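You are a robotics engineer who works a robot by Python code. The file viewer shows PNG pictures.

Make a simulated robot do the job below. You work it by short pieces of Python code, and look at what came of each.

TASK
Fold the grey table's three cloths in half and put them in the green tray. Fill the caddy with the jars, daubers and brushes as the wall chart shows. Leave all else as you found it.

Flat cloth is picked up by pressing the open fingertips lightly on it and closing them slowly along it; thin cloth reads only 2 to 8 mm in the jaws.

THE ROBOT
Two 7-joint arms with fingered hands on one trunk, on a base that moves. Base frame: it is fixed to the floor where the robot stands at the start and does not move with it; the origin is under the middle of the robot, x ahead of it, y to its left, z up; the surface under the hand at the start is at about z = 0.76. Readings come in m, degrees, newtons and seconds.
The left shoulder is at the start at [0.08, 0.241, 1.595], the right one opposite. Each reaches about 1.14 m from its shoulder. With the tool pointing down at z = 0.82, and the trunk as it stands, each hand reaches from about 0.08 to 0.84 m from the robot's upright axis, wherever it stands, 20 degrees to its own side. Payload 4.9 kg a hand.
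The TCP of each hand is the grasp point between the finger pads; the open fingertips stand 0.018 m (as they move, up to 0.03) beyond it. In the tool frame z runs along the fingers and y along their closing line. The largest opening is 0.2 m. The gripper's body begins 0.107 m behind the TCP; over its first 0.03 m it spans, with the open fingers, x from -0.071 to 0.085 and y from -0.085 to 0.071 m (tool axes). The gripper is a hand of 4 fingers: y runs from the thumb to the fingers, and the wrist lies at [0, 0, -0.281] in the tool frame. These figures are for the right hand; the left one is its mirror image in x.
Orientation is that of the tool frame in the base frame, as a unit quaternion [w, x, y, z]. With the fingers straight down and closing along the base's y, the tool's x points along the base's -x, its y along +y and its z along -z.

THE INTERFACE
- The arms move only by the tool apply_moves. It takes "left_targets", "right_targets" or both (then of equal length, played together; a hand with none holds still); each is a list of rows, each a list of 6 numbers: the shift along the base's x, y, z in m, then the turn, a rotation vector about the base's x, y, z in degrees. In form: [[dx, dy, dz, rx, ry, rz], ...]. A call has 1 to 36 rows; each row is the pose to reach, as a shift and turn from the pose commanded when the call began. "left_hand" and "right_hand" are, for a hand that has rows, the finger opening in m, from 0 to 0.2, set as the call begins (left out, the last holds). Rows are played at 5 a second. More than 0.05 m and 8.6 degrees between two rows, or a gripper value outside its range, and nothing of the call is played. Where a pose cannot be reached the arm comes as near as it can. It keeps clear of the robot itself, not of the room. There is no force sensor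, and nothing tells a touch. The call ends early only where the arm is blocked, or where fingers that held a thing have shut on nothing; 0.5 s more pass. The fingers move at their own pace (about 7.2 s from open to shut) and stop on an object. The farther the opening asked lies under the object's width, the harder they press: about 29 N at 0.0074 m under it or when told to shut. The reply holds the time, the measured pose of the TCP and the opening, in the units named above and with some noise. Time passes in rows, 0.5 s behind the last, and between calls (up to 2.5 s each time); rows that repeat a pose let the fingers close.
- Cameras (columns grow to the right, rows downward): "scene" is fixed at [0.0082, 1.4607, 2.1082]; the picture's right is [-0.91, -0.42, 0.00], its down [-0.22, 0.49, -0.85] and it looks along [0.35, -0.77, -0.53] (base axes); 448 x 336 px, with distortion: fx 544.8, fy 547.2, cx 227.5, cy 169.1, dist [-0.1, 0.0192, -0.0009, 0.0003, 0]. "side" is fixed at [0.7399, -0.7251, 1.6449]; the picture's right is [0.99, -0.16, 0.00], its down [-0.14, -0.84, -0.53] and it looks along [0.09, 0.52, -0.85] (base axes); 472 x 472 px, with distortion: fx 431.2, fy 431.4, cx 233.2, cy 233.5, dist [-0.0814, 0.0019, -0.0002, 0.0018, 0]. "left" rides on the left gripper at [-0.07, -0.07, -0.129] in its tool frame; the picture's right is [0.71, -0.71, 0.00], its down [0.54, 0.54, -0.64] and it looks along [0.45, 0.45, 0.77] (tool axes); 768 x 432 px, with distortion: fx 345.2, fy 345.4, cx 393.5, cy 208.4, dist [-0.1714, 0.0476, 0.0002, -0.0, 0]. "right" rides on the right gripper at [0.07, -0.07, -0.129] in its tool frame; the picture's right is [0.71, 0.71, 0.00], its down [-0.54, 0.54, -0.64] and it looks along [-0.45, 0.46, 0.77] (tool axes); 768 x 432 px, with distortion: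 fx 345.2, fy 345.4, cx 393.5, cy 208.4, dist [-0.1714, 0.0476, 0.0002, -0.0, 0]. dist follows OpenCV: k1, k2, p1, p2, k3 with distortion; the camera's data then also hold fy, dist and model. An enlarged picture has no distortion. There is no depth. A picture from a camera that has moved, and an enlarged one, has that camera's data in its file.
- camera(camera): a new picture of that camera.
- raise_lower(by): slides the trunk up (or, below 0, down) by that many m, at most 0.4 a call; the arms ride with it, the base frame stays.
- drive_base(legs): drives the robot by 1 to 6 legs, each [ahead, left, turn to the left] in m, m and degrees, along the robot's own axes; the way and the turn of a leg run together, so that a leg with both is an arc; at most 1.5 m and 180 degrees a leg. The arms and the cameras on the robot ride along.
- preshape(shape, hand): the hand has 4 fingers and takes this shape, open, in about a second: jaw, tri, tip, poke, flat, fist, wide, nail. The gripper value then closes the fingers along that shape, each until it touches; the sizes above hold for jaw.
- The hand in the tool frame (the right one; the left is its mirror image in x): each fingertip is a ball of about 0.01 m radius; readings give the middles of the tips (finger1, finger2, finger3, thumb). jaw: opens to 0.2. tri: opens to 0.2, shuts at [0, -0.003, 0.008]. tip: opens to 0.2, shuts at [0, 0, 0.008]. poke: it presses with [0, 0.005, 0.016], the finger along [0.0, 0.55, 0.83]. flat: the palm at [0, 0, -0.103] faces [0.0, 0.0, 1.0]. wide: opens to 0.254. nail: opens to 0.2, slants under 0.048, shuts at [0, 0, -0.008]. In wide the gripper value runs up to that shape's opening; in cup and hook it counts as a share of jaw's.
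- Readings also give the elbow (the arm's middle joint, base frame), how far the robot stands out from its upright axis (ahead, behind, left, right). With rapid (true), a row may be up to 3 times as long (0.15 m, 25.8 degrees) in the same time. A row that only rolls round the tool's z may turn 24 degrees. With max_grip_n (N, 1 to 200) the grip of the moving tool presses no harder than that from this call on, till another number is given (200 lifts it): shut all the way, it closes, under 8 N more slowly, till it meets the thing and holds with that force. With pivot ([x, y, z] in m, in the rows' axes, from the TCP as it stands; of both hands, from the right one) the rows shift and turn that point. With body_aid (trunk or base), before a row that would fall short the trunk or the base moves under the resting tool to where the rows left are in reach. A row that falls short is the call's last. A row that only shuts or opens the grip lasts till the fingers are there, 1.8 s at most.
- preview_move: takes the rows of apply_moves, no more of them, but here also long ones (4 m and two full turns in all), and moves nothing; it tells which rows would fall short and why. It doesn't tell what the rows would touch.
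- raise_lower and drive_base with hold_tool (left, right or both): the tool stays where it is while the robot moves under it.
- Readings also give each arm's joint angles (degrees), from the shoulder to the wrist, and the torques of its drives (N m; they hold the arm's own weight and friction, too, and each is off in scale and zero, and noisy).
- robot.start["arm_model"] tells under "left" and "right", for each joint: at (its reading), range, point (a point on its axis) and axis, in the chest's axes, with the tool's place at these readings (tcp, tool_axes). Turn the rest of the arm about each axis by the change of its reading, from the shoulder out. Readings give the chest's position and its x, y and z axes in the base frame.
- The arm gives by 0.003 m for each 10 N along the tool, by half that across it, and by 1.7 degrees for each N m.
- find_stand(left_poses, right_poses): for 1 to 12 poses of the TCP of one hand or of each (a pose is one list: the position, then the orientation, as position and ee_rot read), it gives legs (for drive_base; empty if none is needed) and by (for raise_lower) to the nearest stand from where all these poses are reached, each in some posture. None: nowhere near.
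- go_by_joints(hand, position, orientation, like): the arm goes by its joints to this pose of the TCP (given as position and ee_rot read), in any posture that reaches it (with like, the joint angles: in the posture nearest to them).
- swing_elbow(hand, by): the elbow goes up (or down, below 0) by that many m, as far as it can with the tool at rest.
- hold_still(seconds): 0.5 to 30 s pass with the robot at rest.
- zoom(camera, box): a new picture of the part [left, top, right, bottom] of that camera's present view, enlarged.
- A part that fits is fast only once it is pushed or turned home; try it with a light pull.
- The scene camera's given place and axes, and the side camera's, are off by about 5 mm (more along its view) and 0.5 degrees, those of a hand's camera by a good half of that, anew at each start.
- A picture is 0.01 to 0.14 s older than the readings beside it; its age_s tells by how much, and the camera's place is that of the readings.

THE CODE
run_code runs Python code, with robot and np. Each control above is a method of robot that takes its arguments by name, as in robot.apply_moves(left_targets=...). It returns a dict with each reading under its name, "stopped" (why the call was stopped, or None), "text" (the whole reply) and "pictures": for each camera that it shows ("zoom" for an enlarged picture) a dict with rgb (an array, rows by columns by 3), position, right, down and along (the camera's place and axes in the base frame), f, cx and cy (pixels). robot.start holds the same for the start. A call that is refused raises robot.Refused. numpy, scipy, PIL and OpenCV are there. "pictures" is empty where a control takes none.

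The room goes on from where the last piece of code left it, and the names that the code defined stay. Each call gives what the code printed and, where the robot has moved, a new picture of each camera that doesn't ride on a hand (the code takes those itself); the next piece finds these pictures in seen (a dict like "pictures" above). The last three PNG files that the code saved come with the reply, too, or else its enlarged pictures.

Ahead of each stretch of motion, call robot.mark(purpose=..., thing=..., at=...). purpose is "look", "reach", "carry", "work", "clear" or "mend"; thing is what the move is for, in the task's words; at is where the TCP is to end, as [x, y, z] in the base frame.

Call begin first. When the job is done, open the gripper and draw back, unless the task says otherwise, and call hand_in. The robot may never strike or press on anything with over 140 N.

Request:
begin()

```text
The code runs in /workdir/runs/start0.
t: 0.0
left_position: [0.5804, 0.092, 0.9819]
left_ee_rot: [-0.001, -0.001, 1.0, 0.001]
left_opening: 0.2
left_shape: jaw
left_fingertips: [[-0.1097, -0.0007, 0.0084], [0.0002, 0.1097, 0.0079], [0.1106, 0.0, 0.0089], [-0.0001, -0.11, 0.0076]]
left_joint angles: [44.8, 36.9, -90.0, 100.5, 37.2, -98.3, 141.6]
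left_joint torques: [0.02, 17.53, 8.73, 10.2, 0.05, 0.3, -0.1]
left_elbow: [0.299, 0.401, 1.237]
right_position: [0.5573, -0.3851, 1.0147]
right_ee_rot: [-0.001, -0.001, 1.0, 0.0]
right_opening: 0.2
right_shape: jaw
right_fingertips: [[0.1085, 0.0004, 0.0082], [0.0, 0.1093, 0.0082], [-0.1087, 0.0007, 0.0076], [-0.0005, -0.1103, 0.0079]]
right_joint angles: [80.9, 44.5, -96.9, 107.4, 44.5, -97.6, -63.9]
right_joint torques: [0.41, 29.25, 9.78, 11.62, 0.05, -0.08, 0.15]
right_elbow: [0.17, -0.54, 1.272]
trunk travel left (down, up): [-0.613, 0.227]
robot x, y, heading: [-0.0038, 0.0021, 0.0]
stands out: [0.7, 0.3, 0.49, 0.63]
chest position: [0.0057, -0.0017, 1.5946]
chest axes: [[1.0, 0.0, -0.0036], [0.0, 1.0, 0.001], [0.0036, -0.001, 1.0]]
at 0 s; pictures: scene, side
```

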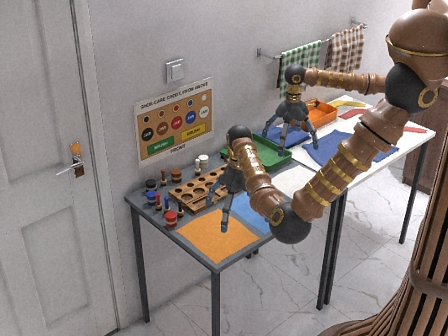

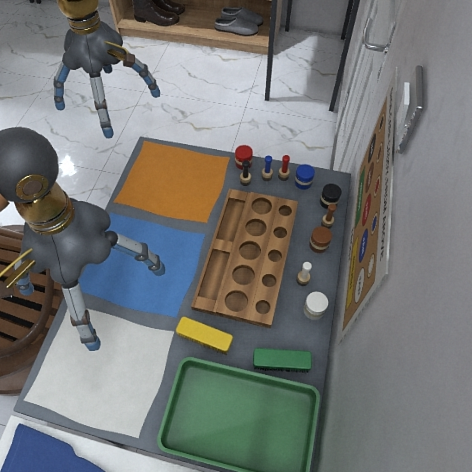

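```python
import numpy as np, cv2
from PIL import Image
print(robot.start.keys())
print(robot.start['arm_model'])
def save(p,name,scale=1):
    im=Image.fromarray(p['rgb'])
    if scale!=1: im=im.resize((int(im.width*scale),int(im.height*scale)),Image.LANCZOS)
    im.save(name)
z=robot.zoom(camera='scene',box=[125,70,225,170]);print(z['text']);print({k:v for k,v in z['pictures']['zoom'].items() if k!='rgb'}, z['pictures']['zoom']['rgb'].shape)
save(z['pictures']['zoom'],'chart.png')
L0=robot.camera(camera='left')['pictures']['left'];R0=robot.camera(camera='right')['pictures']['right']
save(L0,'l.png',1.5);save(R0,'r.png',1.5)
print({k:v for k,v in L0.items() if k!='rgb'})
```

```text
dict_keys(['stopped', 'text', 't', 'left_position', 'left_ee_rot', 'left_opening', 'left_shape', 'left_fingertips', 'left_joint angles', 'left_joint torques', 'left_elbow', 'right_position', 'right_ee_rot', 'right_opening', 'right_shape', 'right_fingertips', 'right_joint angles', 'right_joint torques', 'right_elbow', 'trunk travel left (down, up)', 'robot x, y, heading', 'stands out', 'chest position', 'chest axes', 'pictures', 'arm_model'])
{'left': {'at': [44.84, 36.87, -90.01, 100.54, 37.21, -98.32, 141.59], 'range': [[-107.0, 107.0], [-66.0, 124.0], [-147.0, 147.0], [2.0, 147.0], [-164.0, 164.0], [-115.0, 115.0], [-172.0, 172.0]], 'point': [[0.0739, 0.2427, 0.1105], [0.0743, 0.2426, 0.0002], [0.1317, 0.2993, -0.107], [0.295, 0.4021, -0.357], [0.399, 0.3116, -0.3697], [0.5716, 0.0943, -0.3278], [0.572, 0.0942, -0.3978]], 'axis': [[-0.0036, 0.001, 1.0], [0.7052, -0.709, 0.0033], [-0.4283, -0.4223, 0.7989], [-0.5651, -0.5646, -0.6015], [-0.6149, 0.7744, -0.1492], [-0.7827, -0.6224, -0.0045], [-0.0063, 0.0008, 1.0]], 'slides': [False, False, False, False, False, False, False], 'tcp': [0.5734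, 0.0941, -0.6085], 'tool_axes': [[-1.0, -0.0013, -0.0063], [-0.0013, 1.0, -0.0008], [0.0063, -0.0008, -1.0]]}, 'right': {'at': [80.88, 44.49, -96.89, 107.41, 44.52, -97.56, -63.87], 'range': [[-107.0, 107.0], [-66.0, 124.0], [-147.0, 147.0], [2.0, 147.0], [-164.0, 164.0], [-115.0, 115.0], [-172.0, 172.0]], 'point': [[0.0739, -0.2392, 0.111], [0.0743, -0.2393, 0.0007], [0.0895, -0.3322, -0.0949], [0.1651, -0.539, -0.3212], [0.2989, -0.5056, -0.3324], [0.5484, -0.3826, -0.2942], [0.5488, -0.3827, -0.3642]], 'axis': [[0.0036, -0.001, -1.0], [-0.9874, -0.1584, -0.0034], [0.1136, -0.6927, -0.7122], [0.2282, -0.6795, 0.6973], [0.8887, 0.4379, 0.136], [0.4416, -0.8972, 0.0037], [0.0056, -0.0013, -1.0]], 'slides': [False, False, False, False, False, False, False], 'tcp': [0.55, -0.383, -0.5749], 'tool_axes': [[-1.0, -0.0014, -0.0056], [-0.0014, 1.0, -0.0014], [0.0056, -0.0013, -1.0]]}}
3.32 times; it has an f, cx and cy of its own
{'position': array([0.0082, 1.4607, 2.1082]), 'right': array([-0.9096, -0.4155,  0.    ]), 'down': array([-0.2221,  0.4862, -0.8452]), 'along': array([ 0.3512, -0.7687, -0.5345]), 'f': 1809.1, 'cx': 399.4, 'cy': 329.7, 'age_s': 0.05} (333, 448, 3)
{'position': array([0.6498, 0.0214, 1.1107]), 'right': array([-7.073e-01, -7.070e-01,  1.000e-04]), 'down': array([-0.5409,  0.5411,  0.644 ]), 'along': array([-0.4553,  0.4553, -0.7651]), 'f': 345.2, 'cx': 393.5, 'cy': 208.4, 'fy': 345.4, 'dist': array([-0.1714,  0.0476,  0.0002, -0.    ,  0.    ]), 'model': 'radial', 'age_s': 0.031}
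at 0 s; pictures: chart.png, l.png, r.png
```

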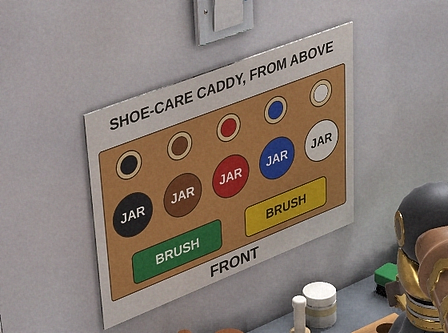

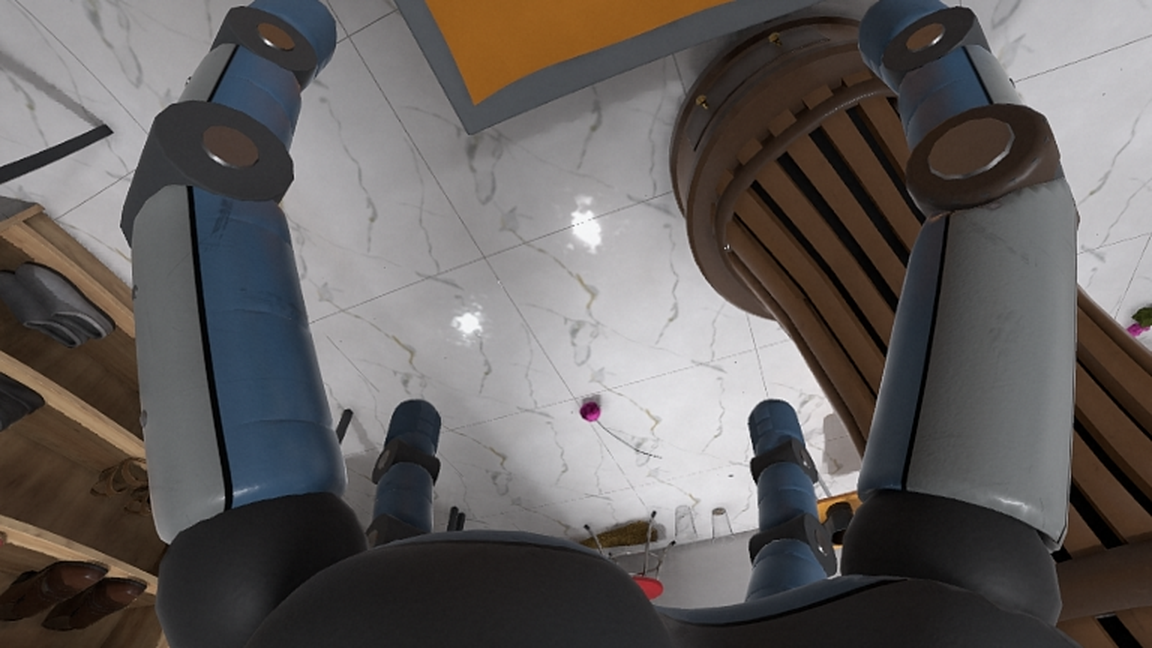

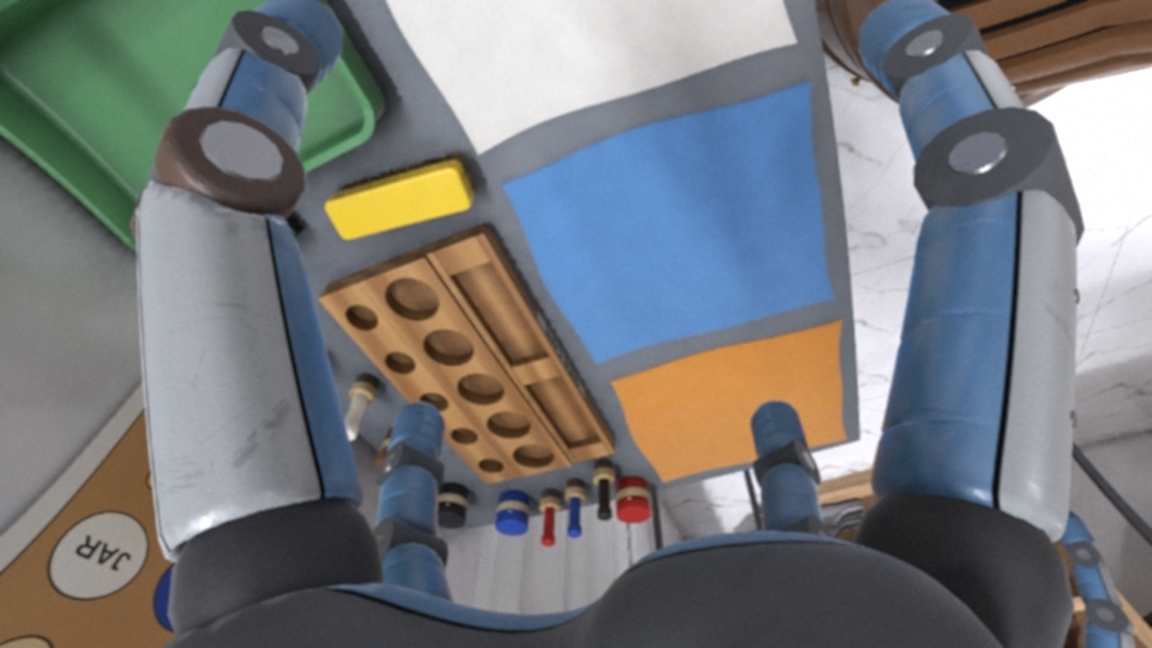

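```python
def Z(cam,box,name=None,scale=2):
    z=robot.zoom(camera=cam,box=box)['pictures']['zoom']
    if name: save(z,name,scale)
    return z
zA=Z('side',[222,135,352,265],'a.png')
zB=Z('side',[180,225,345,390],'b.png')
zC=Z('scene',[130,150,230,235],'c.png')
for z in (zA,zB,zC): print({k:v for k,v in z.items() if k!='rgb'},z['rgb'].shape)
```

```text
{'position': array([ 0.7399, -0.7251,  1.6449]), 'right': array([ 0.9864, -0.1643,  0.    ]), 'down': array([-0.1397, -0.8385, -0.5268]), 'along': array([ 0.0866,  0.5196, -0.85  ]), 'f': 1551.6, 'cx': 40.6, 'cy': 357.7, 'age_s': 0.03} (472, 472, 3)
{'position': array([ 0.7399, -0.7251,  1.6449]), 'right': array([ 0.9864, -0.1643,  0.    ]), 'down': array([-0.1397, -0.8385, -0.5268]), 'along': array([ 0.0866,  0.5196, -0.85  ]), 'f': 1215.2, 'cx': 152.2, 'cy': 24.1, 'age_s': 0.03} (472, 472, 3)
{'position': array([0.0082, 1.4607, 2.1082]), 'right': array([-0.9096, -0.4155,  0.    ]), 'down': array([-0.2221,  0.4862, -0.8452]), 'along': array([ 0.3512, -0.7687, -0.5345]), 'f': 2133.7, 'cx': 410.9, 'cy': 74.5, 'age_s': 0.05} (333, 448, 3)
at 0 s; pictures: a.png, b.png, c.png
```

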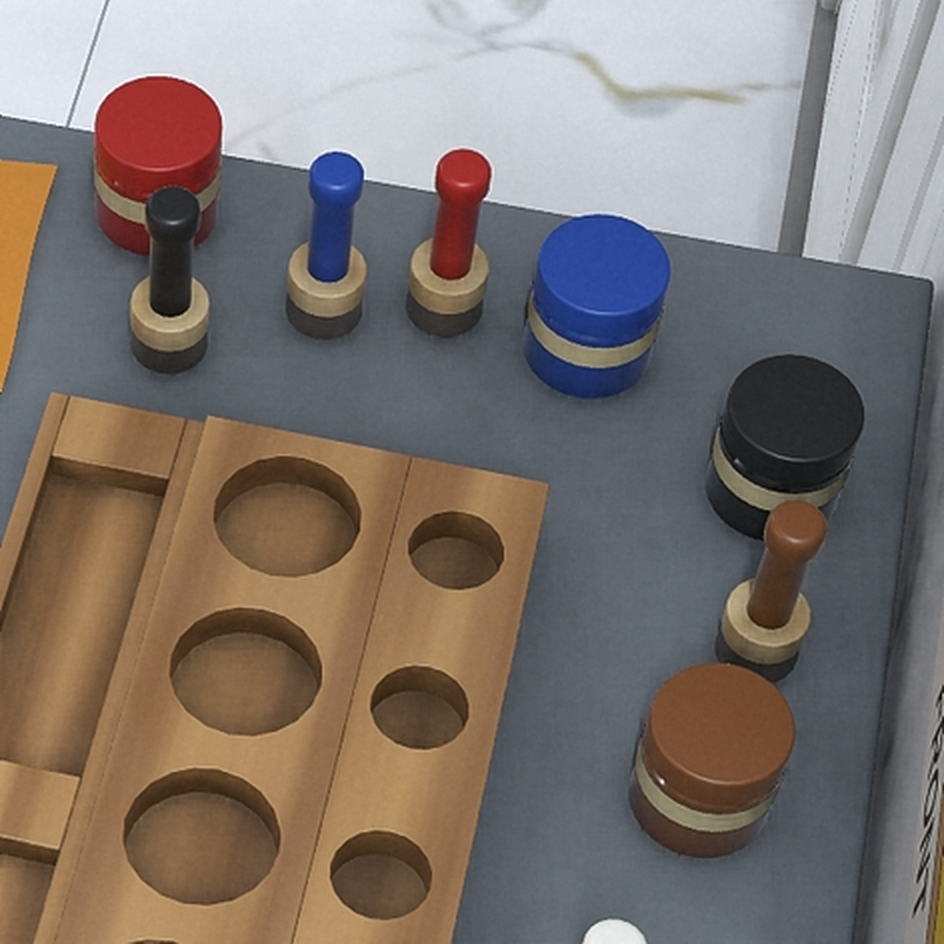

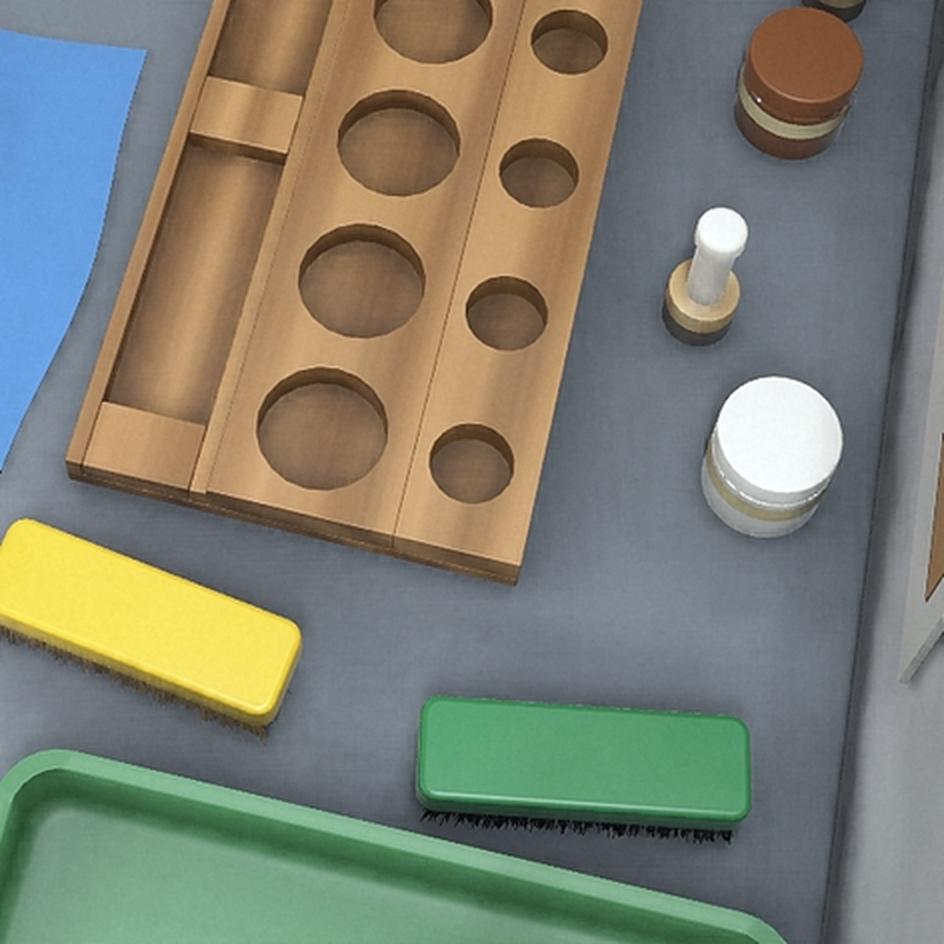

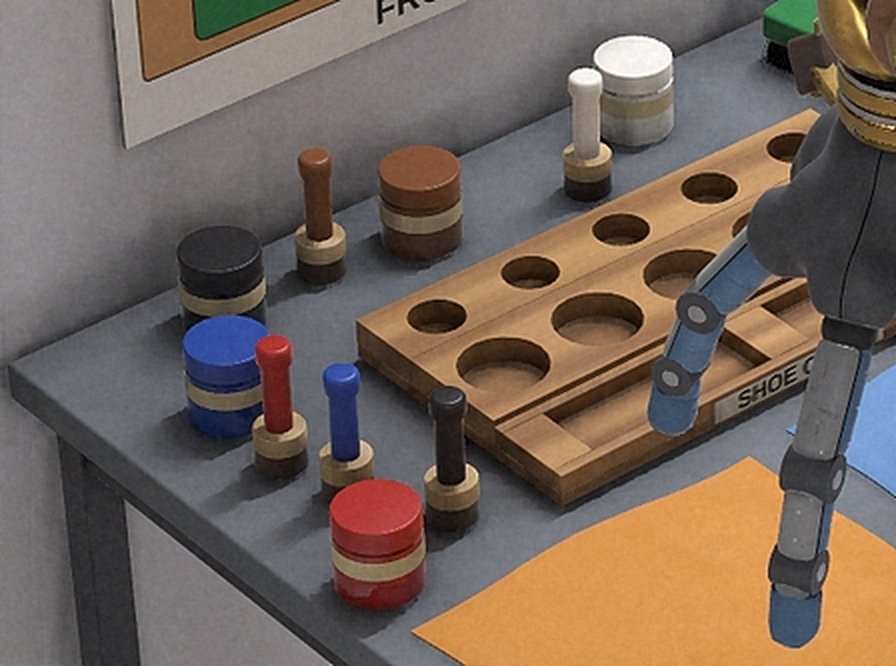

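```python
zD=Z('side',[0,120,240,360],'a.png')
zE=Z('side',[0,136,336,472],'b.png')
zF=Z('scene',[115,80,415,305],'c.png',2.5)
```

```text
at 0 s; pictures: a.png, b.png, c.png
```

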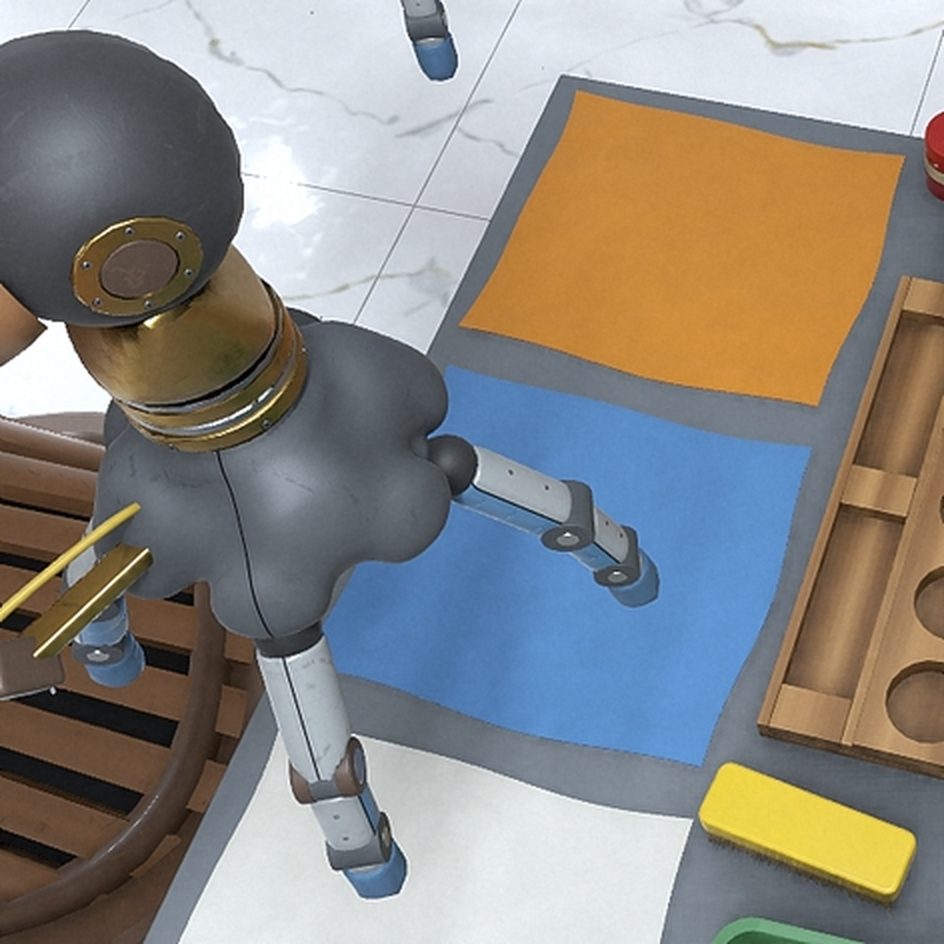

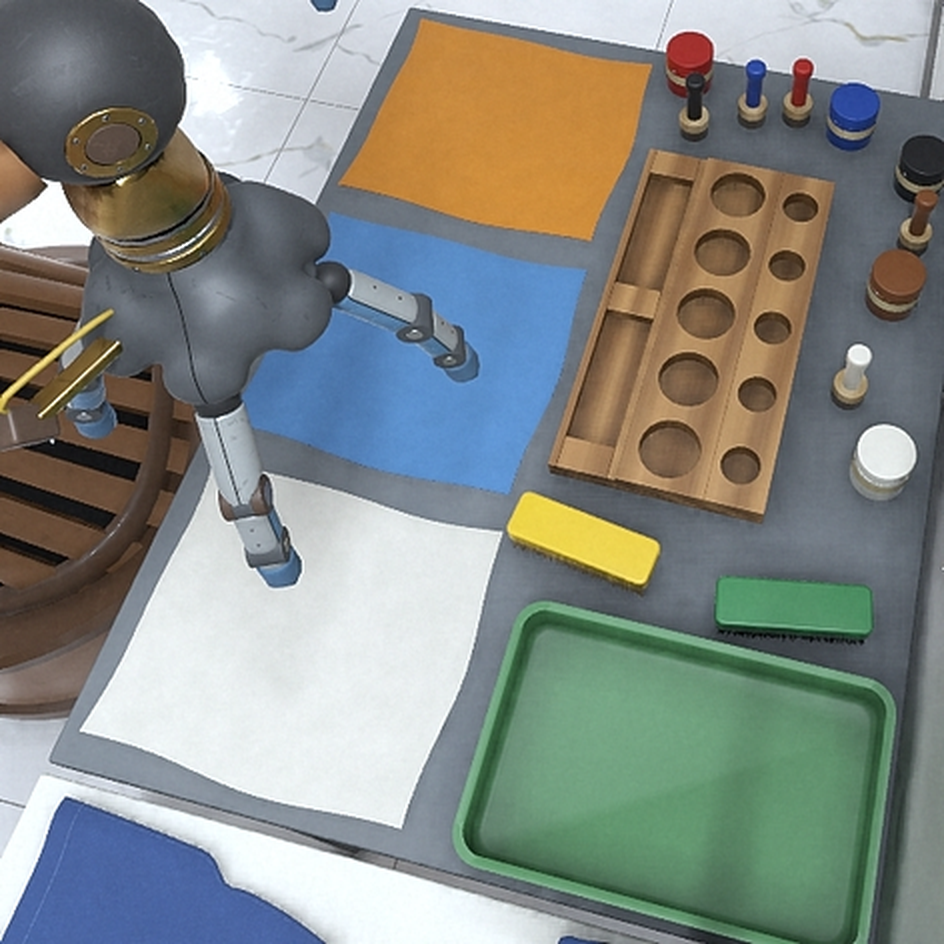

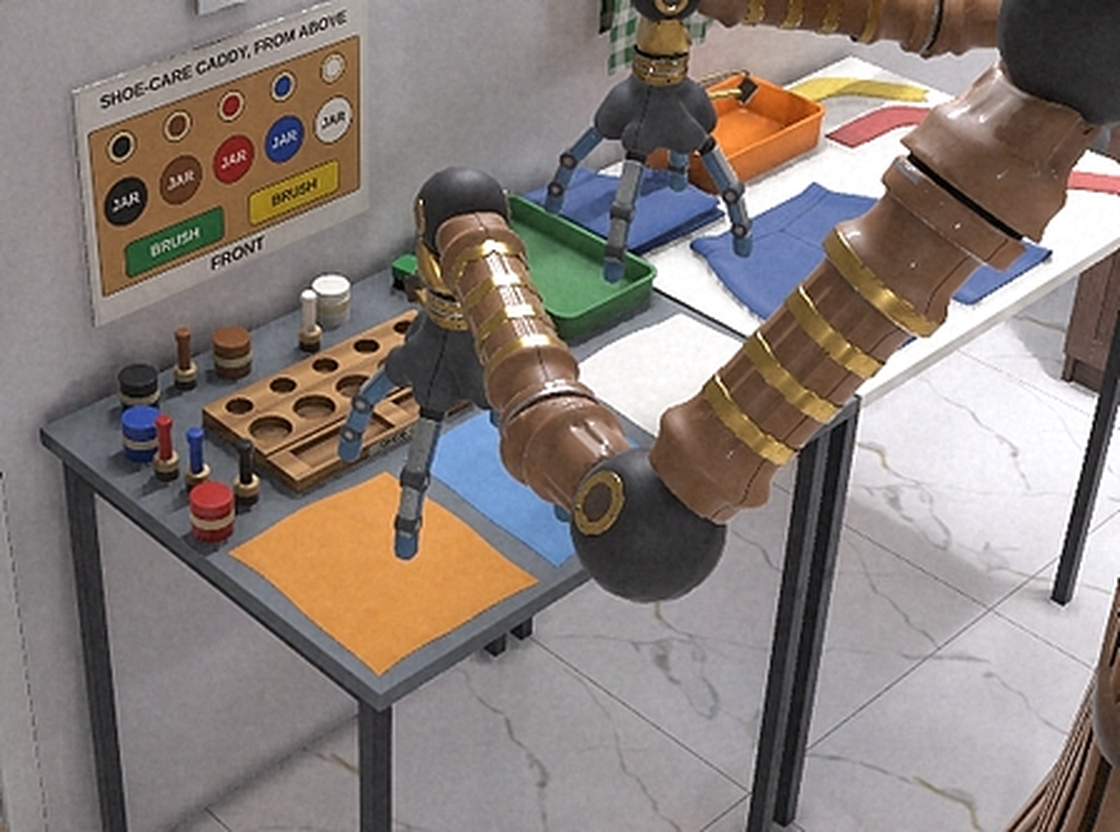

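```python
from scipy.spatial.transform import Rotation as Rot
from scipy.optimize import least_squares
def camR(p):
    M=np.array([p['right'],p['down'],p['along']],float)
    U,S,Vt=np.linalg.svd(M); return U@Vt
def Kd(p):
    K=np.array([[p['f'],0,p['cx']],[0,p.get('fy',p['f']),p['cy']],[0,0,1.]])
    d=np.array(p['dist'],float) if p.get('dist') is not None else np.zeros(5)
    return K,d
def proj(p,X):
    X=np.atleast_2d(np.array(X,float)); Xc=(X-np.array(p['position']))@camR(p).T
    K,d=Kd(p); x=Xc[:,0]/Xc[:,2]; y=Xc[:,1]/Xc[:,2]; r2=x*x+y*y
    k=1+d[0]*r2+d[1]*r2**2+d[4]*r2**3
    xd=x*k+2*d[2]*x*y+d[3]*(r2+2*x*x); yd=y*k+d[2]*(r2+2*y*y)+2*d[3]*x*y
    return np.stack([K[0,0]*xd+K[0,2],K[1,1]*yd+K[1,2]],1)
def ray(p,u,v):
    K,d=Kd(p)
    q=cv2.undistortPointsIter(np.array([[[u,v]]],float),K,d,None,None,(3,100,1e-9))[0,0]
    r=camR(p).T@np.array([q[0],q[1],1]); return r/np.linalg.norm(r)
def onz(p,u,v,z):
    r=ray(p,u,v); o=np.array(p['position']); return o+r*(z-o[2])/r[2]
def tri(obs):
    A=np.zeros((3,3));b=np.zeros(3)
    for p,u,v in obs:
        r=ray(p,u,v);M=np.eye(3)-np.outer(r,r);A+=M;b+=M@np.array(p['position'])
    X=np.linalg.solve(A,b)
    return X,[round(float(np.linalg.norm(np.cross(X-np.array(p['position']),ray(p,u,v)))),4) for p,u,v in obs]
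def ortho(p,z,xr,yr,res=0.001,grid=0.05):
    # picture: up=+x, left=+y
    xs=np.arange(xr[1],xr[0],-res);ys=np.arange(yr[1],yr[0],-res)
    XX,YY=np.meshgrid(xs,ys,indexing='ij')
    uv=proj(p,np.stack([XX.ravel(),YY.ravel(),np.full(XX.size,z)],1)).astype(np.float32)
    im=cv2.remap(p['rgb'],uv[:,0].reshape(XX.shape),uv[:,1].reshape(XX.shape),cv2.INTER_CUBIC)
    im=np.ascontiguousarray(im)
    if grid:
        for x in np.arange(np.ceil(xr[0]/grid)*grid,xr[1],grid):
            r=int(round((xr[1]-x)/res)); cv2.putText(im,'%.2f'%x,(0,r),0,0.4,(255,255,0),1)
            for y in np.arange(np.ceil(yr[0]/grid)*grid,yr[1],grid):
                c=int(round((yr[1]-y)/res)); cv2.drawMarker(im,(c,r),(255,0,255),0,5,1)
        for y in np.arange(np.ceil(yr[0]/grid)*grid,yr[1],grid):
            c=int(round((yr[1]-y)/res)); cv2.putText(im,'%.2f'%y,(c-15,12),0,0.4,(255,255,0),1)
    return im
zG=Z('side',[0,100,372,472])
Image.fromarray(ortho(zG,0.76,(0.25,1.1),(-0.7,0.3))).save('a.png')
Image.fromarray(ortho(R0,0.76,(0.25,1.1),(-0.7,0.3))).save('b.png')
Image.fromarray(ortho(zF,0.76,(0.25,1.1),(-0.7,0.3))).save('c.png')
```

```text
at 0 s; pictures: a.png, b.png, c.png
```

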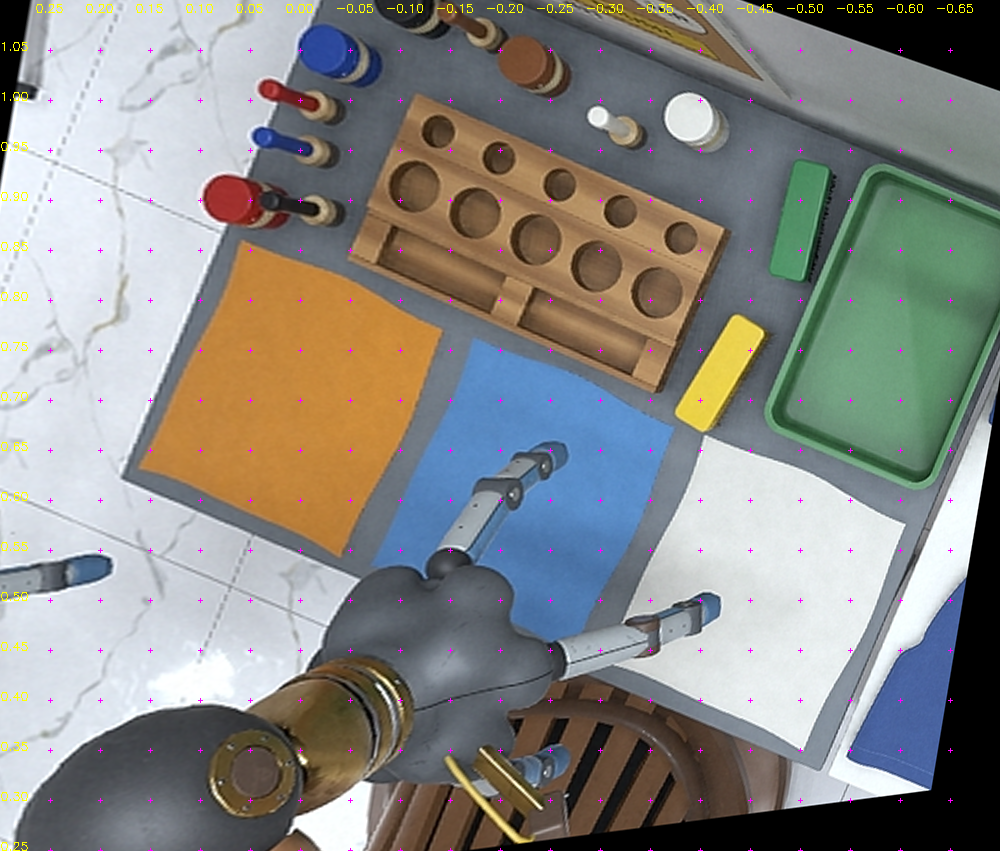

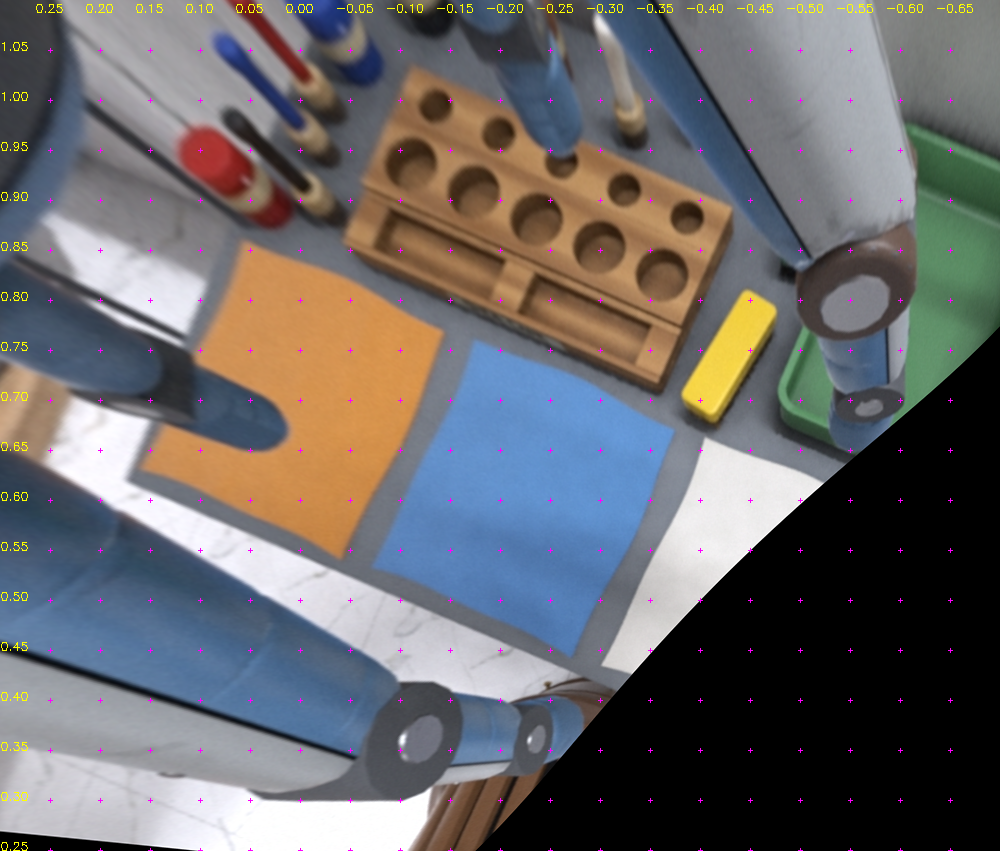

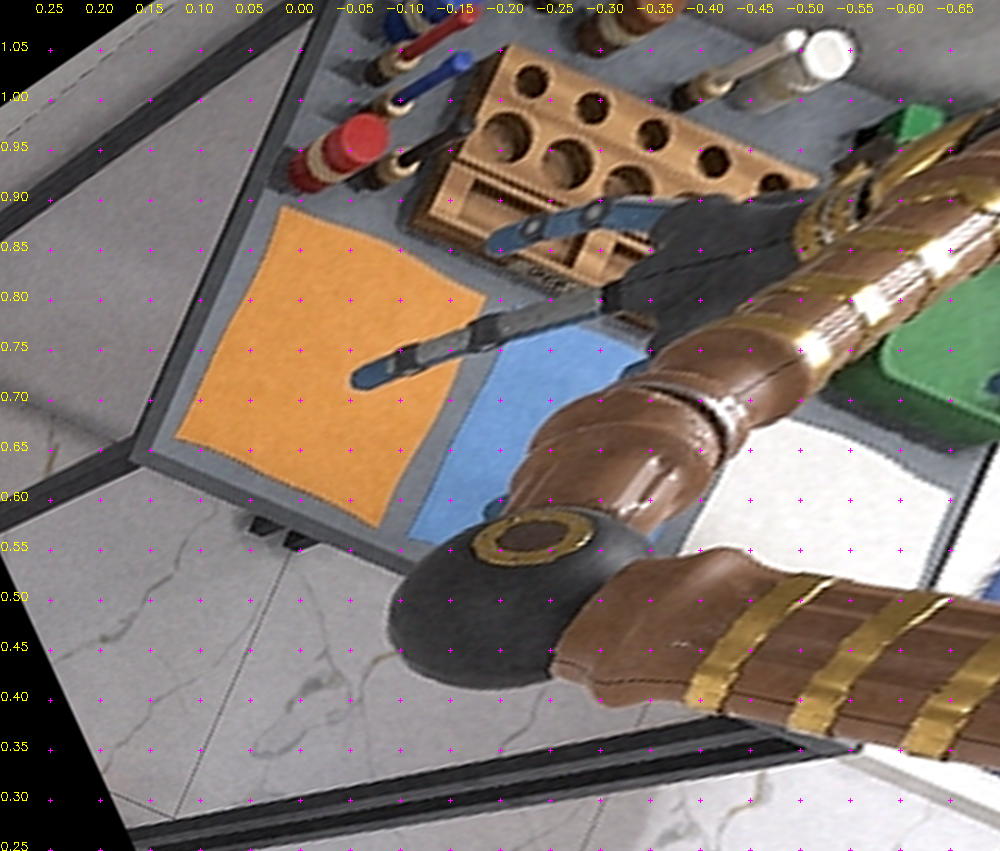

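```python
zT=Z('side',[152,300,324,472],'a.png')
zT2=Z('scene',[235,100,335,175],'b.png')
zH=Z('side',[40,10,170,140],'c.png')
```

```text
at 0 s; pictures: a.png, b.png, c.png
```

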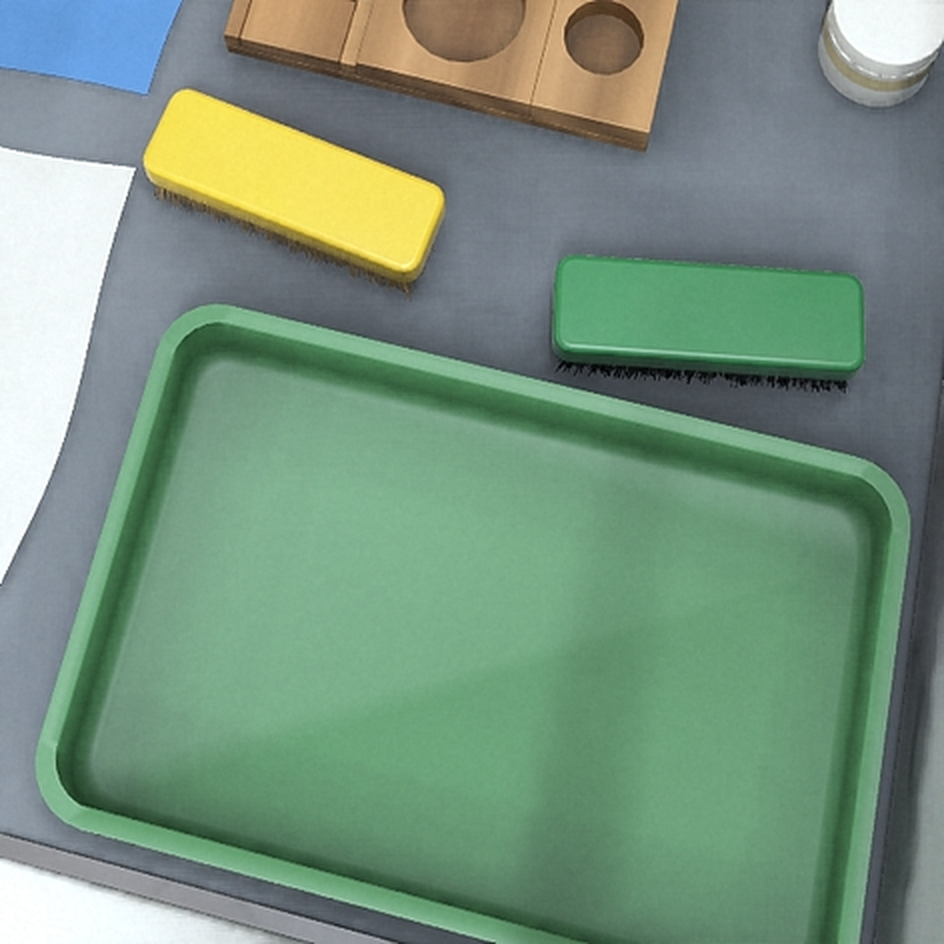

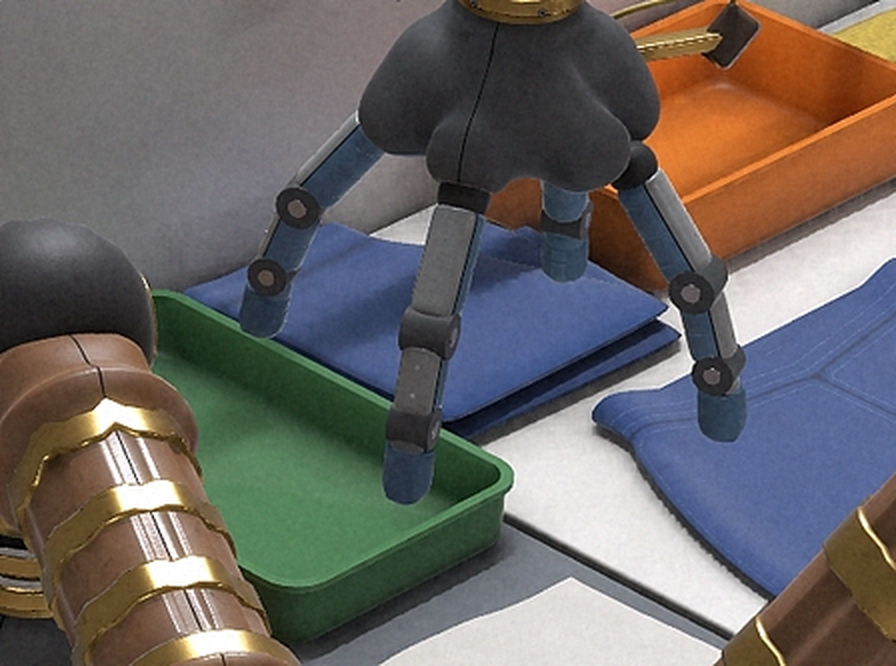

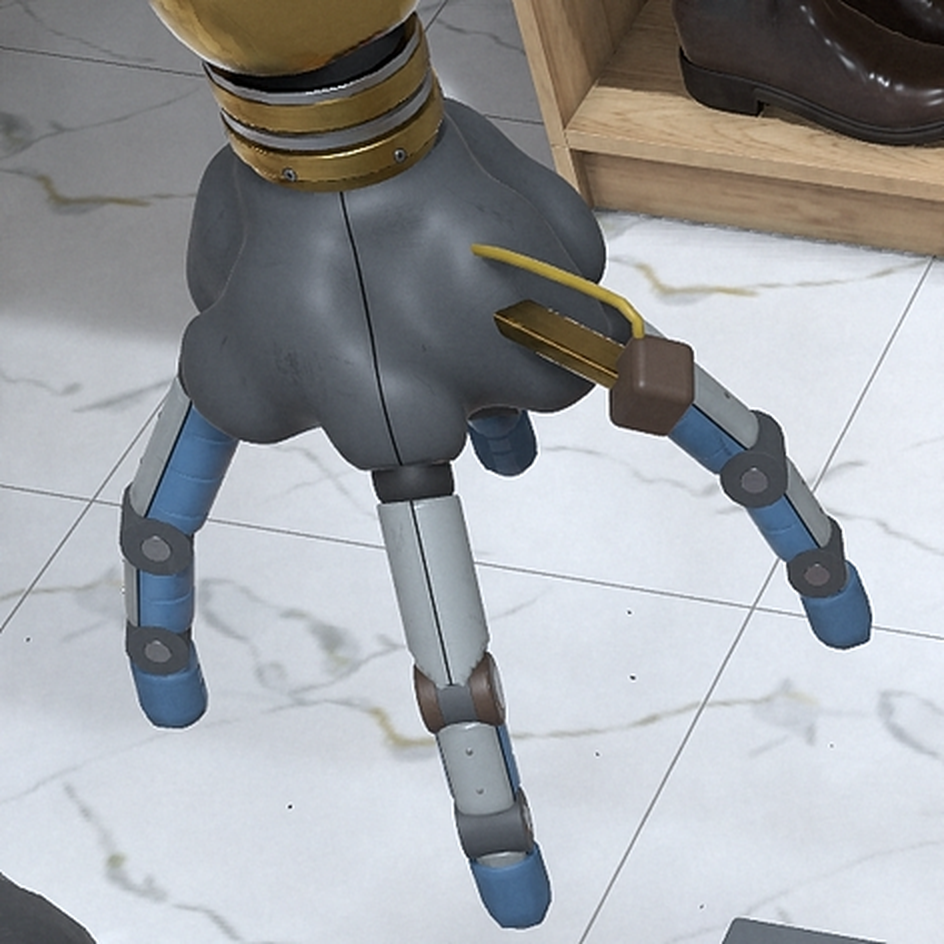

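```python
OBS=[]  # (camname, pic, name, u, v, sigma_px)
def add(cam,p,scale,d,sig=1.0):
    for k,(U,V) in d.items(): OBS.append((cam,p,k,(U+.5)/scale-.5,(V+.5)/scale-.5,sig))
add('side',zA,2,dict(jred=(158,123),dblack=(173,208),dblue=(336,173),dred=(464,170),jblue=(604,265),jblack=(796,407),dbrown=(797,526),jbrown=(721,723),J1=(288,516),J2=(246,671),J3=(202,835),D1=(456,550),D2=(419,707),D3=(381,874),cBL=(548,484),cFL=(51,393),tBL=(934,281),oFL=(56,165)))
add('scene',zC,2,dict(jred=(377,507),dblack=(448,398),dblue=(341,374),dred=(274,346),jblue=(226,341),jblack=(220,250),dbrown=(315,159),jbrown=(419,168),dwhite=(585,78),jwhite=(634,57),J1=(503,363),J2=(598,318),D1=(437,315),D2=(530,271),D3=(621,229),D4=(709,187),cBL=(357,319),cFL=(561,477),cBR=(811,110),tBL=(8,367),oFL=(411,631),oFR=(750,457),bFL=(786,432)))
add('side',zB,2,dict(jbrown=(805,57),dwhite=(722,230),jwhite=(779,434),J3=(399,142),J4=(362,281),J5=(322,428),D2=(569,41),D3=(539,173),D4=(507,313),D5=(472,463),cBR=(519,567),cFR=(66,461),bFL=(147,50)))
add('side',zD,2,dict(oNL=(577,91),oFL=(905,156),oFR=(818,406),oNR=(459,326),bNL=(449,366),bFL=(811,448),bFR=(702,766),wFL=(692,820),tNL=(562,74)))
add('side',zE,2,dict(wFL=(502,531),wFR=(402,828),wNR=(79,731),tNR=(49,762)))
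add('scene',zF,2.5,dict(oNL=(380,676),oNR=(539,580),oFL=(229,552),oFR=(387,471),bNL=(559,567),tNL=(379,696)))
add('scene',zT2,2,dict(wFR=(570,577)))
add('right',R0,1.5,dict(J5=(412,298),J4=(448,347),J3=(480,388),J2=(509,425),J1=(533,456),D5=(361,317),D4=(400,362),D2=(464,436),D1=(490,465),bFR=(503,185),bNR=(811,82),bNL=(833,299),bFL=(597,364),oFR=(611,381),oNR=(841,320),oNL=(843,440),oFL=(663,483),wFL=(479,154),wNL=(796,43),tNL=(859,440),cBR=(320,298),cFR=(483,231)),0.8)
add('left',L0,1.5,dict(oNL=(475,106),tNL=(470,135)),0.8)
S0=robot.start
def q2R(q): return Rot.from_quat([q[1],q[2],q[3],q[0]])
def tipsW(s,h): return np.array(s[h+'_position'])+q2R(s[h+'_ee_rot']).apply(np.array(s[h+'_fingertips']))
tl=tipsW(S0,'left');tr=tipsW(S0,'right')
for nm,p,sc in (('zH',zH,2),('zD',zD,2),('zT2',zT2,2),('zC',zC,2),('zF',zF,2.5)):
    print(nm,((proj(p,tl)+.5)*sc-.5).round().tolist(),((proj(p,tr)+.5)*sc-.5).round().tolist())
for nm,p,t in (('L',L0,tl),('R',R0,tr)): print(nm,((proj(p,t)+.5)*1.5-.5).round().tolist())
```

```text
zH [[833.0, 626.0], [500.0, 451.0], [169.0, 699.0], [509.0, 894.0]] [[-71.0, 1967.0], [396.0, 1524.0], [845.0, 1829.0], [391.0, 2345.0]]
zD [[616.0, -89.0], [430.0, -187.0], [244.0, -48.0], [434.0, 61.0]] [[110.0, 662.0], [371.0, 414.0], [622.0, 585.0], [368.0, 874.0]]
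zT2 [[-195.0, 975.0], [-56.0, 1211.0], [331.0, 1121.0], [169.0, 893.0]] [[754.0, 470.0], [444.0, 533.0], [299.0, 371.0], [597.0, 313.0]]
zC [[707.0, 469.0], [830.0, 677.0], [1171.0, 598.0], [1028.0, 396.0]] [[1545.0, 23.0], [1271.0, 79.0], [1143.0, -65.0], [1406.0, -116.0]]
zF [[366.0, 478.0], [423.0, 575.0], [583.0, 538.0], [516.0, 444.0]] [[757.0, 270.0], [629.0, 296.0], [569.0, 229.0], [692.0, 205.0]]
L [[286.0, 31.0], [411.0, 422.0], [769.0, 421.0], [891.0, 31.0]]
R [[892.0, 35.0], [771.0, 420.0], [416.0, 422.0], [286.0, 32.0]]
at 0 s; pictures: none, as the robot has not moved
```

```python
KNOWN={}
for i in range(4): KNOWN['tl%d'%i]=tl[i];KNOWN['tr%d'%i]=tr[i]
add('side',zH,2,dict(tl0=(840,617),tl1=(504,445),tl2=(172,696),tl3=(514,895)),2.0)
add('side',zD,2,dict(tr0=(114,658),tr2=(632,580),tr3=(377,869),tl3=(437,59)),1.5)
add('scene',zT2,2,dict(tr0=(722,418),tr1=(408,480),tr2=(262,314),tr3=(564,259)),2)
add('scene',zC,2,dict(tl0=(673,410),tl1=(795,623)),2)
add('right',R0,1.5,dict(tr1=(775,424),tr2=(419,425)),2)
add('left',L0,1.5,dict(tl1=(414,422),tl2=(771,422)),2)
CAMS=['side','scene','left','right']
CAL={c:np.zeros(6) for c in CAMS}
def fix(cam,p,c=None):
    c=CAL[cam] if c is None else c
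    Rm=camR(p); q=dict(p)
    q['position']=np.array(p['position'])+Rm.T@c[:3]
    R2=Rot.from_rotvec(c[3:]).as_matrix()@Rm
    q['right'],q['down'],q['along']=R2
    return q
ONTABLE=['oNL','oFL','oFR','oNR','bNL','bFL','bFR','bNR','wFL','wFR','wNR','wNL']
TAB=['tNL','tBL','tNR']
PRI={'side':(0.005,0.5),'scene':(0.006,0.7),'left':(0.003,0.3),'right':(0.003,0.3)}
def BA(verbose=True,ztab=None):
    global PTS,ZT
    names=sorted({o[2] for o in OBS if o[2] not in KNOWN})
    X0={}
    for n in names:
        ob=[(fix(o[0],o[1]),o[3],o[4]) for o in OBS if o[2]==n]
        pos={tuple(np.round(o[0]['position'],2)) for o in ob}
        if len(pos)>1: X0[n]=tri(ob)[0]
        elif n in ONTABLE+TAB: X0[n]=onz(*ob[0],0.76)
    names=list(X0); idx={n:i for i,n in enumerate(names)}
    groups={}
    for o in OBS:
        if o[2] in idx or o[2] in KNOWN: groups.setdefault(id(o[1]),[]).append(o)
    def res(x,detail=False):
        r=[];det=[]
        P=x[25:].reshape(-1,3)
        for g in groups.values():
            cam=g[0][0];p=fix(cam,g[0][1],x[6*CAMS.index(cam):6*CAMS.index(cam)+6])
            X=np.array([KNOWN[o[2]] if o[2] in KNOWN else P[idx[o[2]]] for o in g])
            e=(proj(p,X)-np.array([[o[3],o[4]] for o in g]))/np.array([[o[5]] for o in g])
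            r.append(e.ravel())
            if detail: det+=[(cam,o[2],ee.round(1).tolist()) for o,ee in zip(g,e) if np.abs(ee).max()>2]
        for i,c in enumerate(CAMS):
            r.append(x[6*i:6*i+3]/PRI[c][0]);r.append(x[6*i+3:6*i+6]/np.radians(PRI[c][1]))
        r.append([(P[idx[n],2]-x[24]-0.002)/0.0007 for n in ONTABLE if n in idx])
        r.append([(P[idx[n],2]-x[24])/0.0015 for n in TAB if n in idx])
        if ztab: r.append([(x[24]-ztab)/0.0004])
        return det if detail else np.concatenate(r)
    x0=np.concatenate([CAL[c] for c in CAMS]+[[0.76]]+[X0[n] for n in names])
    s=least_squares(res,x0,x_scale=0.001,loss='soft_l1',f_scale=1.5)
    for i,c in enumerate(CAMS): CAL[c]=s.x[6*i:6*i+6]
    ZT=s.x[24]; PTS={n:s.x[25+3*i:28+3*i] for n,i in idx.items()}
    cov=np.linalg.inv(s.jac.T@s.jac); sd=np.sqrt(np.diag(cov))
    if verbose:
        print('rms',np.sqrt(np.mean(s.fun**2)),'ZT',ZT,sd[24]);print(res(s.x,True))
        for c in CAMS: print(c,(CAL[c][:3]*1000).round(1),np.degrees(CAL[c][3:]).round(2))
        for n,i in idx.items(): print(n,PTS[n].round(4),(sd[25+3*i:28+3*i]*1000).round(1))
BA()
```

```text
rms 0.3831599115714339 ZT 0.7596445363335552 0.0011405125631878904
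[('right', 'oNL', [2.5, -0.3])]
side [-0.6  1.5  1.9] [ 0.1   0.2  -0.32]
scene [ 1.9  4.1 -1.4] [ 0.59 -0.36  0.37]
left [-1.  -0.3 -1.9] [-0.15  0.16  0.1 ]
right [-2.  -1.4 -1.3] [-0.04 -0.08  0.04]
D1 [ 0.9572 -0.1608  0.7868] [1.2 1.2 1.5]
D2 [ 0.9312 -0.2188  0.7868] [1.1 1.1 1.5]
D3 [ 0.9056 -0.2771  0.7863] [1.1 1.1 1.6]
D4 [ 0.8798 -0.3355  0.7863] [1.2 1.1 1.6]
D5 [ 0.8538 -0.3942  0.7871] [1.3 1.2 2.2]
J1 [ 0.9046 -0.1372  0.7865] [1.1 1.2 1.5]
J2 [ 0.8784 -0.1954  0.7863] [1.  1.1 1.5]
J3 [ 0.8529 -0.2533  0.7855] [1.1 1.5 2.5]
J4 [ 0.8269 -0.3124  0.786 ] [1.2 1.4 2.4]
J5 [ 0.801  -0.3703  0.7853] [1.2 1.2 2.3]
bFL [ 0.7585 -0.1771  0.7613] [0.9 1.  1.2]
bFR [ 0.6688 -0.3765  0.7615] [1.1 1.1 1.3]
bNL [ 0.533  -0.0756  0.7617] [1.1 1.5 1.3]
bNR [ 0.4422 -0.2731  0.7616] [1.4 1.4 1.3]
cBL [ 0.9942 -0.1394  0.7867] [1.2 1.3 1.6]
cBR [ 0.8629 -0.4354  0.785 ] [1.2 1.1 1.7]
cFL [ 0.8348 -0.0682  0.7814] [1.  1.2 1.4]
cFR [ 0.7037 -0.365   0.7798] [1.  1.2 2.5]
dblack [ 0.8822 -0.0391  0.836 ] [1.  1.3 1.4]
dblue [ 0.9401 -0.0336  0.8364] [1.1 1.3 1.4]
dbrown [ 1.0533 -0.2023  0.8354] [1.3 1.4 1.7]
dred [ 0.9833 -0.04    0.8366] [1.1 1.4 1.5]
dwhite [ 0.9578 -0.3384  0.836 ] [1.3 1.2 1.7]
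jblack [ 1.0772 -0.1378  0.8086] [1.4 1.4 1.7]
jblue [ 1.0297 -0.0666  0.8084] [1.3 1.4 1.6]
jbrown [ 1.0185 -0.2542  0.8084] [1.3 1.3 1.7]
jred [0.889  0.0239 0.809 ] [1.  1.3 1.4]
jwhite [ 0.9641 -0.4104  0.8083] [1.4 1.2 1.8]
oFL [0.8562 0.0519 0.762 ] [1.  1.3 1.2]
oFR [ 0.7659 -0.1477  0.7618] [1.1 1.2 1.2]
oNL [0.6305 0.155  0.7618] [1.1 1.4 1.3]
oNR [ 0.5404 -0.0444  0.7618] [1.1 1.6 1.3]
tBL [ 1.1634 -0.0556  0.7588] [1.6 1.6 1.7]
tNL [0.6197 0.1755 0.7592] [1.1 1.5 1.5]
tNR [ 0.3248 -0.5205  0.7596] [2.2 1.8 1.9]
wFL [ 0.6607 -0.407   0.7617] [1.  1.1 1.3]
wFR [ 0.5712 -0.6058  0.7615] [1.3 1.6 1.3]
wNL [ 0.4352 -0.3043  0.7616] [1.4 1.4 1.3]
wNR [ 0.3449 -0.5031  0.7616] [2.  1.8 1.3]
at 0 s; pictures: none, as the robot has not moved
```

```python
TH=np.radians(-23.0)
EA=np.array([np.cos(TH),np.sin(TH),0]);EL=np.array([-np.sin(TH),np.cos(TH),0]);EZ=np.array([0,0,1.])
MT=np.array([EA,EL,EZ]).T
def W(a,l,z): return MT@np.array([a,l,z])
def T(X): return np.asarray(X)@MT
for n,X in PTS.items(): print(n,T(X).round(4))
def orthoT(p,z,ar,lr,res=0.001,grid=0.05):
    xs=np.arange(ar[1],ar[0],-res);ys=np.arange(lr[1],lr[0],-res)
    XX,YY=np.meshgrid(xs,ys,indexing='ij')
    P=np.stack([XX.ravel(),YY.ravel(),np.full(XX.size,z)],1)@MT.T
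    uv=proj(p,P).astype(np.float32)
    Xc=(P-np.array(p['position']))@camR(p).T
    bad=(Xc[:,2]<=0.01)|(np.hypot(Xc[:,0],Xc[:,1])>1.9*Xc[:,2]); uv[bad]=-10
    im=np.ascontiguousarray(cv2.remap(p['rgb'],uv[:,0].reshape(XX.shape),uv[:,1].reshape(XX.shape),cv2.INTER_CUBIC))
    if grid:
        for x in np.arange(np.ceil(ar[0]/grid)*grid,ar[1],grid):
            r=int(round((ar[1]-x)/res)); cv2.putText(im,'%.2f'%x,(0,r+4),0,0.4,(255,255,0),1)
            for y in np.arange(np.ceil(lr[0]/grid)*grid,lr[1],grid):
                c=int(round((lr[1]-y)/res)); cv2.drawMarker(im,(c,r),(255,0,255),0,5,1)
        for y in np.arange(np.ceil(lr[0]/grid)*grid,lr[1],grid):
            c=int(round((lr[1]-y)/res)); cv2.putText(im,'%.2f'%y,(c-18,12),0,0.4,(255,255,0),1)
    return im
Image.fromarray(orthoT(fix('side',zG),0.762,(0.42,1.16),(-0.45,0.47),0.0008)).save('a.png')
ims=[np.hstack([orthoT(fix(c,p),z,(0.74,1.14),(-0.40,-0.04),0.0008,0.05) for c,p in (('side',zT),('scene',zT2),('right',R0))]) for z in (0.795,0.802)]
Image.fromarray(np.vstack(ims)).save('b.png')
```

```text
D1 [0.9439 0.226  0.7868]
D2 [0.9427 0.1624 0.7868]
D3 [0.9418 0.0988 0.7863]
D4 [0.9409 0.0349 0.7863]
D5 [ 0.9399 -0.0293  0.7871]
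J1 [0.8863 0.2272 0.7865]
J2 [0.885  0.1634 0.7863]
J3 [0.8841 0.1001 0.7855]
J4 [0.8832 0.0356 0.786 ]
J5 [ 0.882  -0.0279  0.7853]
bFL [0.7674 0.1333 0.7613]
bFR [ 0.7627 -0.0853  0.7615]
bNL [0.5202 0.1387 0.7617]
bNR [ 0.5137 -0.0786  0.7616]
cBL [0.9696 0.2601 0.7867]
cBR [ 0.9644 -0.0637  0.785 ]
cFL [0.7951 0.2634 0.7814]
cFR [ 0.7904 -0.061   0.7798]
dblack [0.8274 0.3087 0.836 ]
dblue [0.8785 0.3364 0.8364]
dbrown [1.0486 0.2254 0.8354]
dred [0.9208 0.3474 0.8366]
dwhite [1.0139 0.0627 0.836 ]
jblack [1.0454 0.294  0.8086]
jblue [0.9739 0.341  0.8084]
jbrown [1.0368 0.1639 0.8084]
jred [0.809  0.3693 0.809 ]
jwhite [ 1.0478 -0.0011  0.8083]
oFL [0.7678 0.3823 0.762 ]
oFR [0.7628 0.1633 0.7618]
oNL [0.5198 0.389  0.7618]
oNR [0.5148 0.1703 0.7618]
tBL [1.0927 0.4034 0.7588]
tNL [0.5018 0.4037 0.7592]
tNR [ 0.5023 -0.3522  0.7596]
wFL [ 0.7672 -0.1165  0.7617]
wFR [ 0.7625 -0.3345  0.7615]
wNL [ 0.5195 -0.1101  0.7616]
wNR [ 0.514  -0.3283  0.7616]
at 0 s; pictures: a.png, b.png
```

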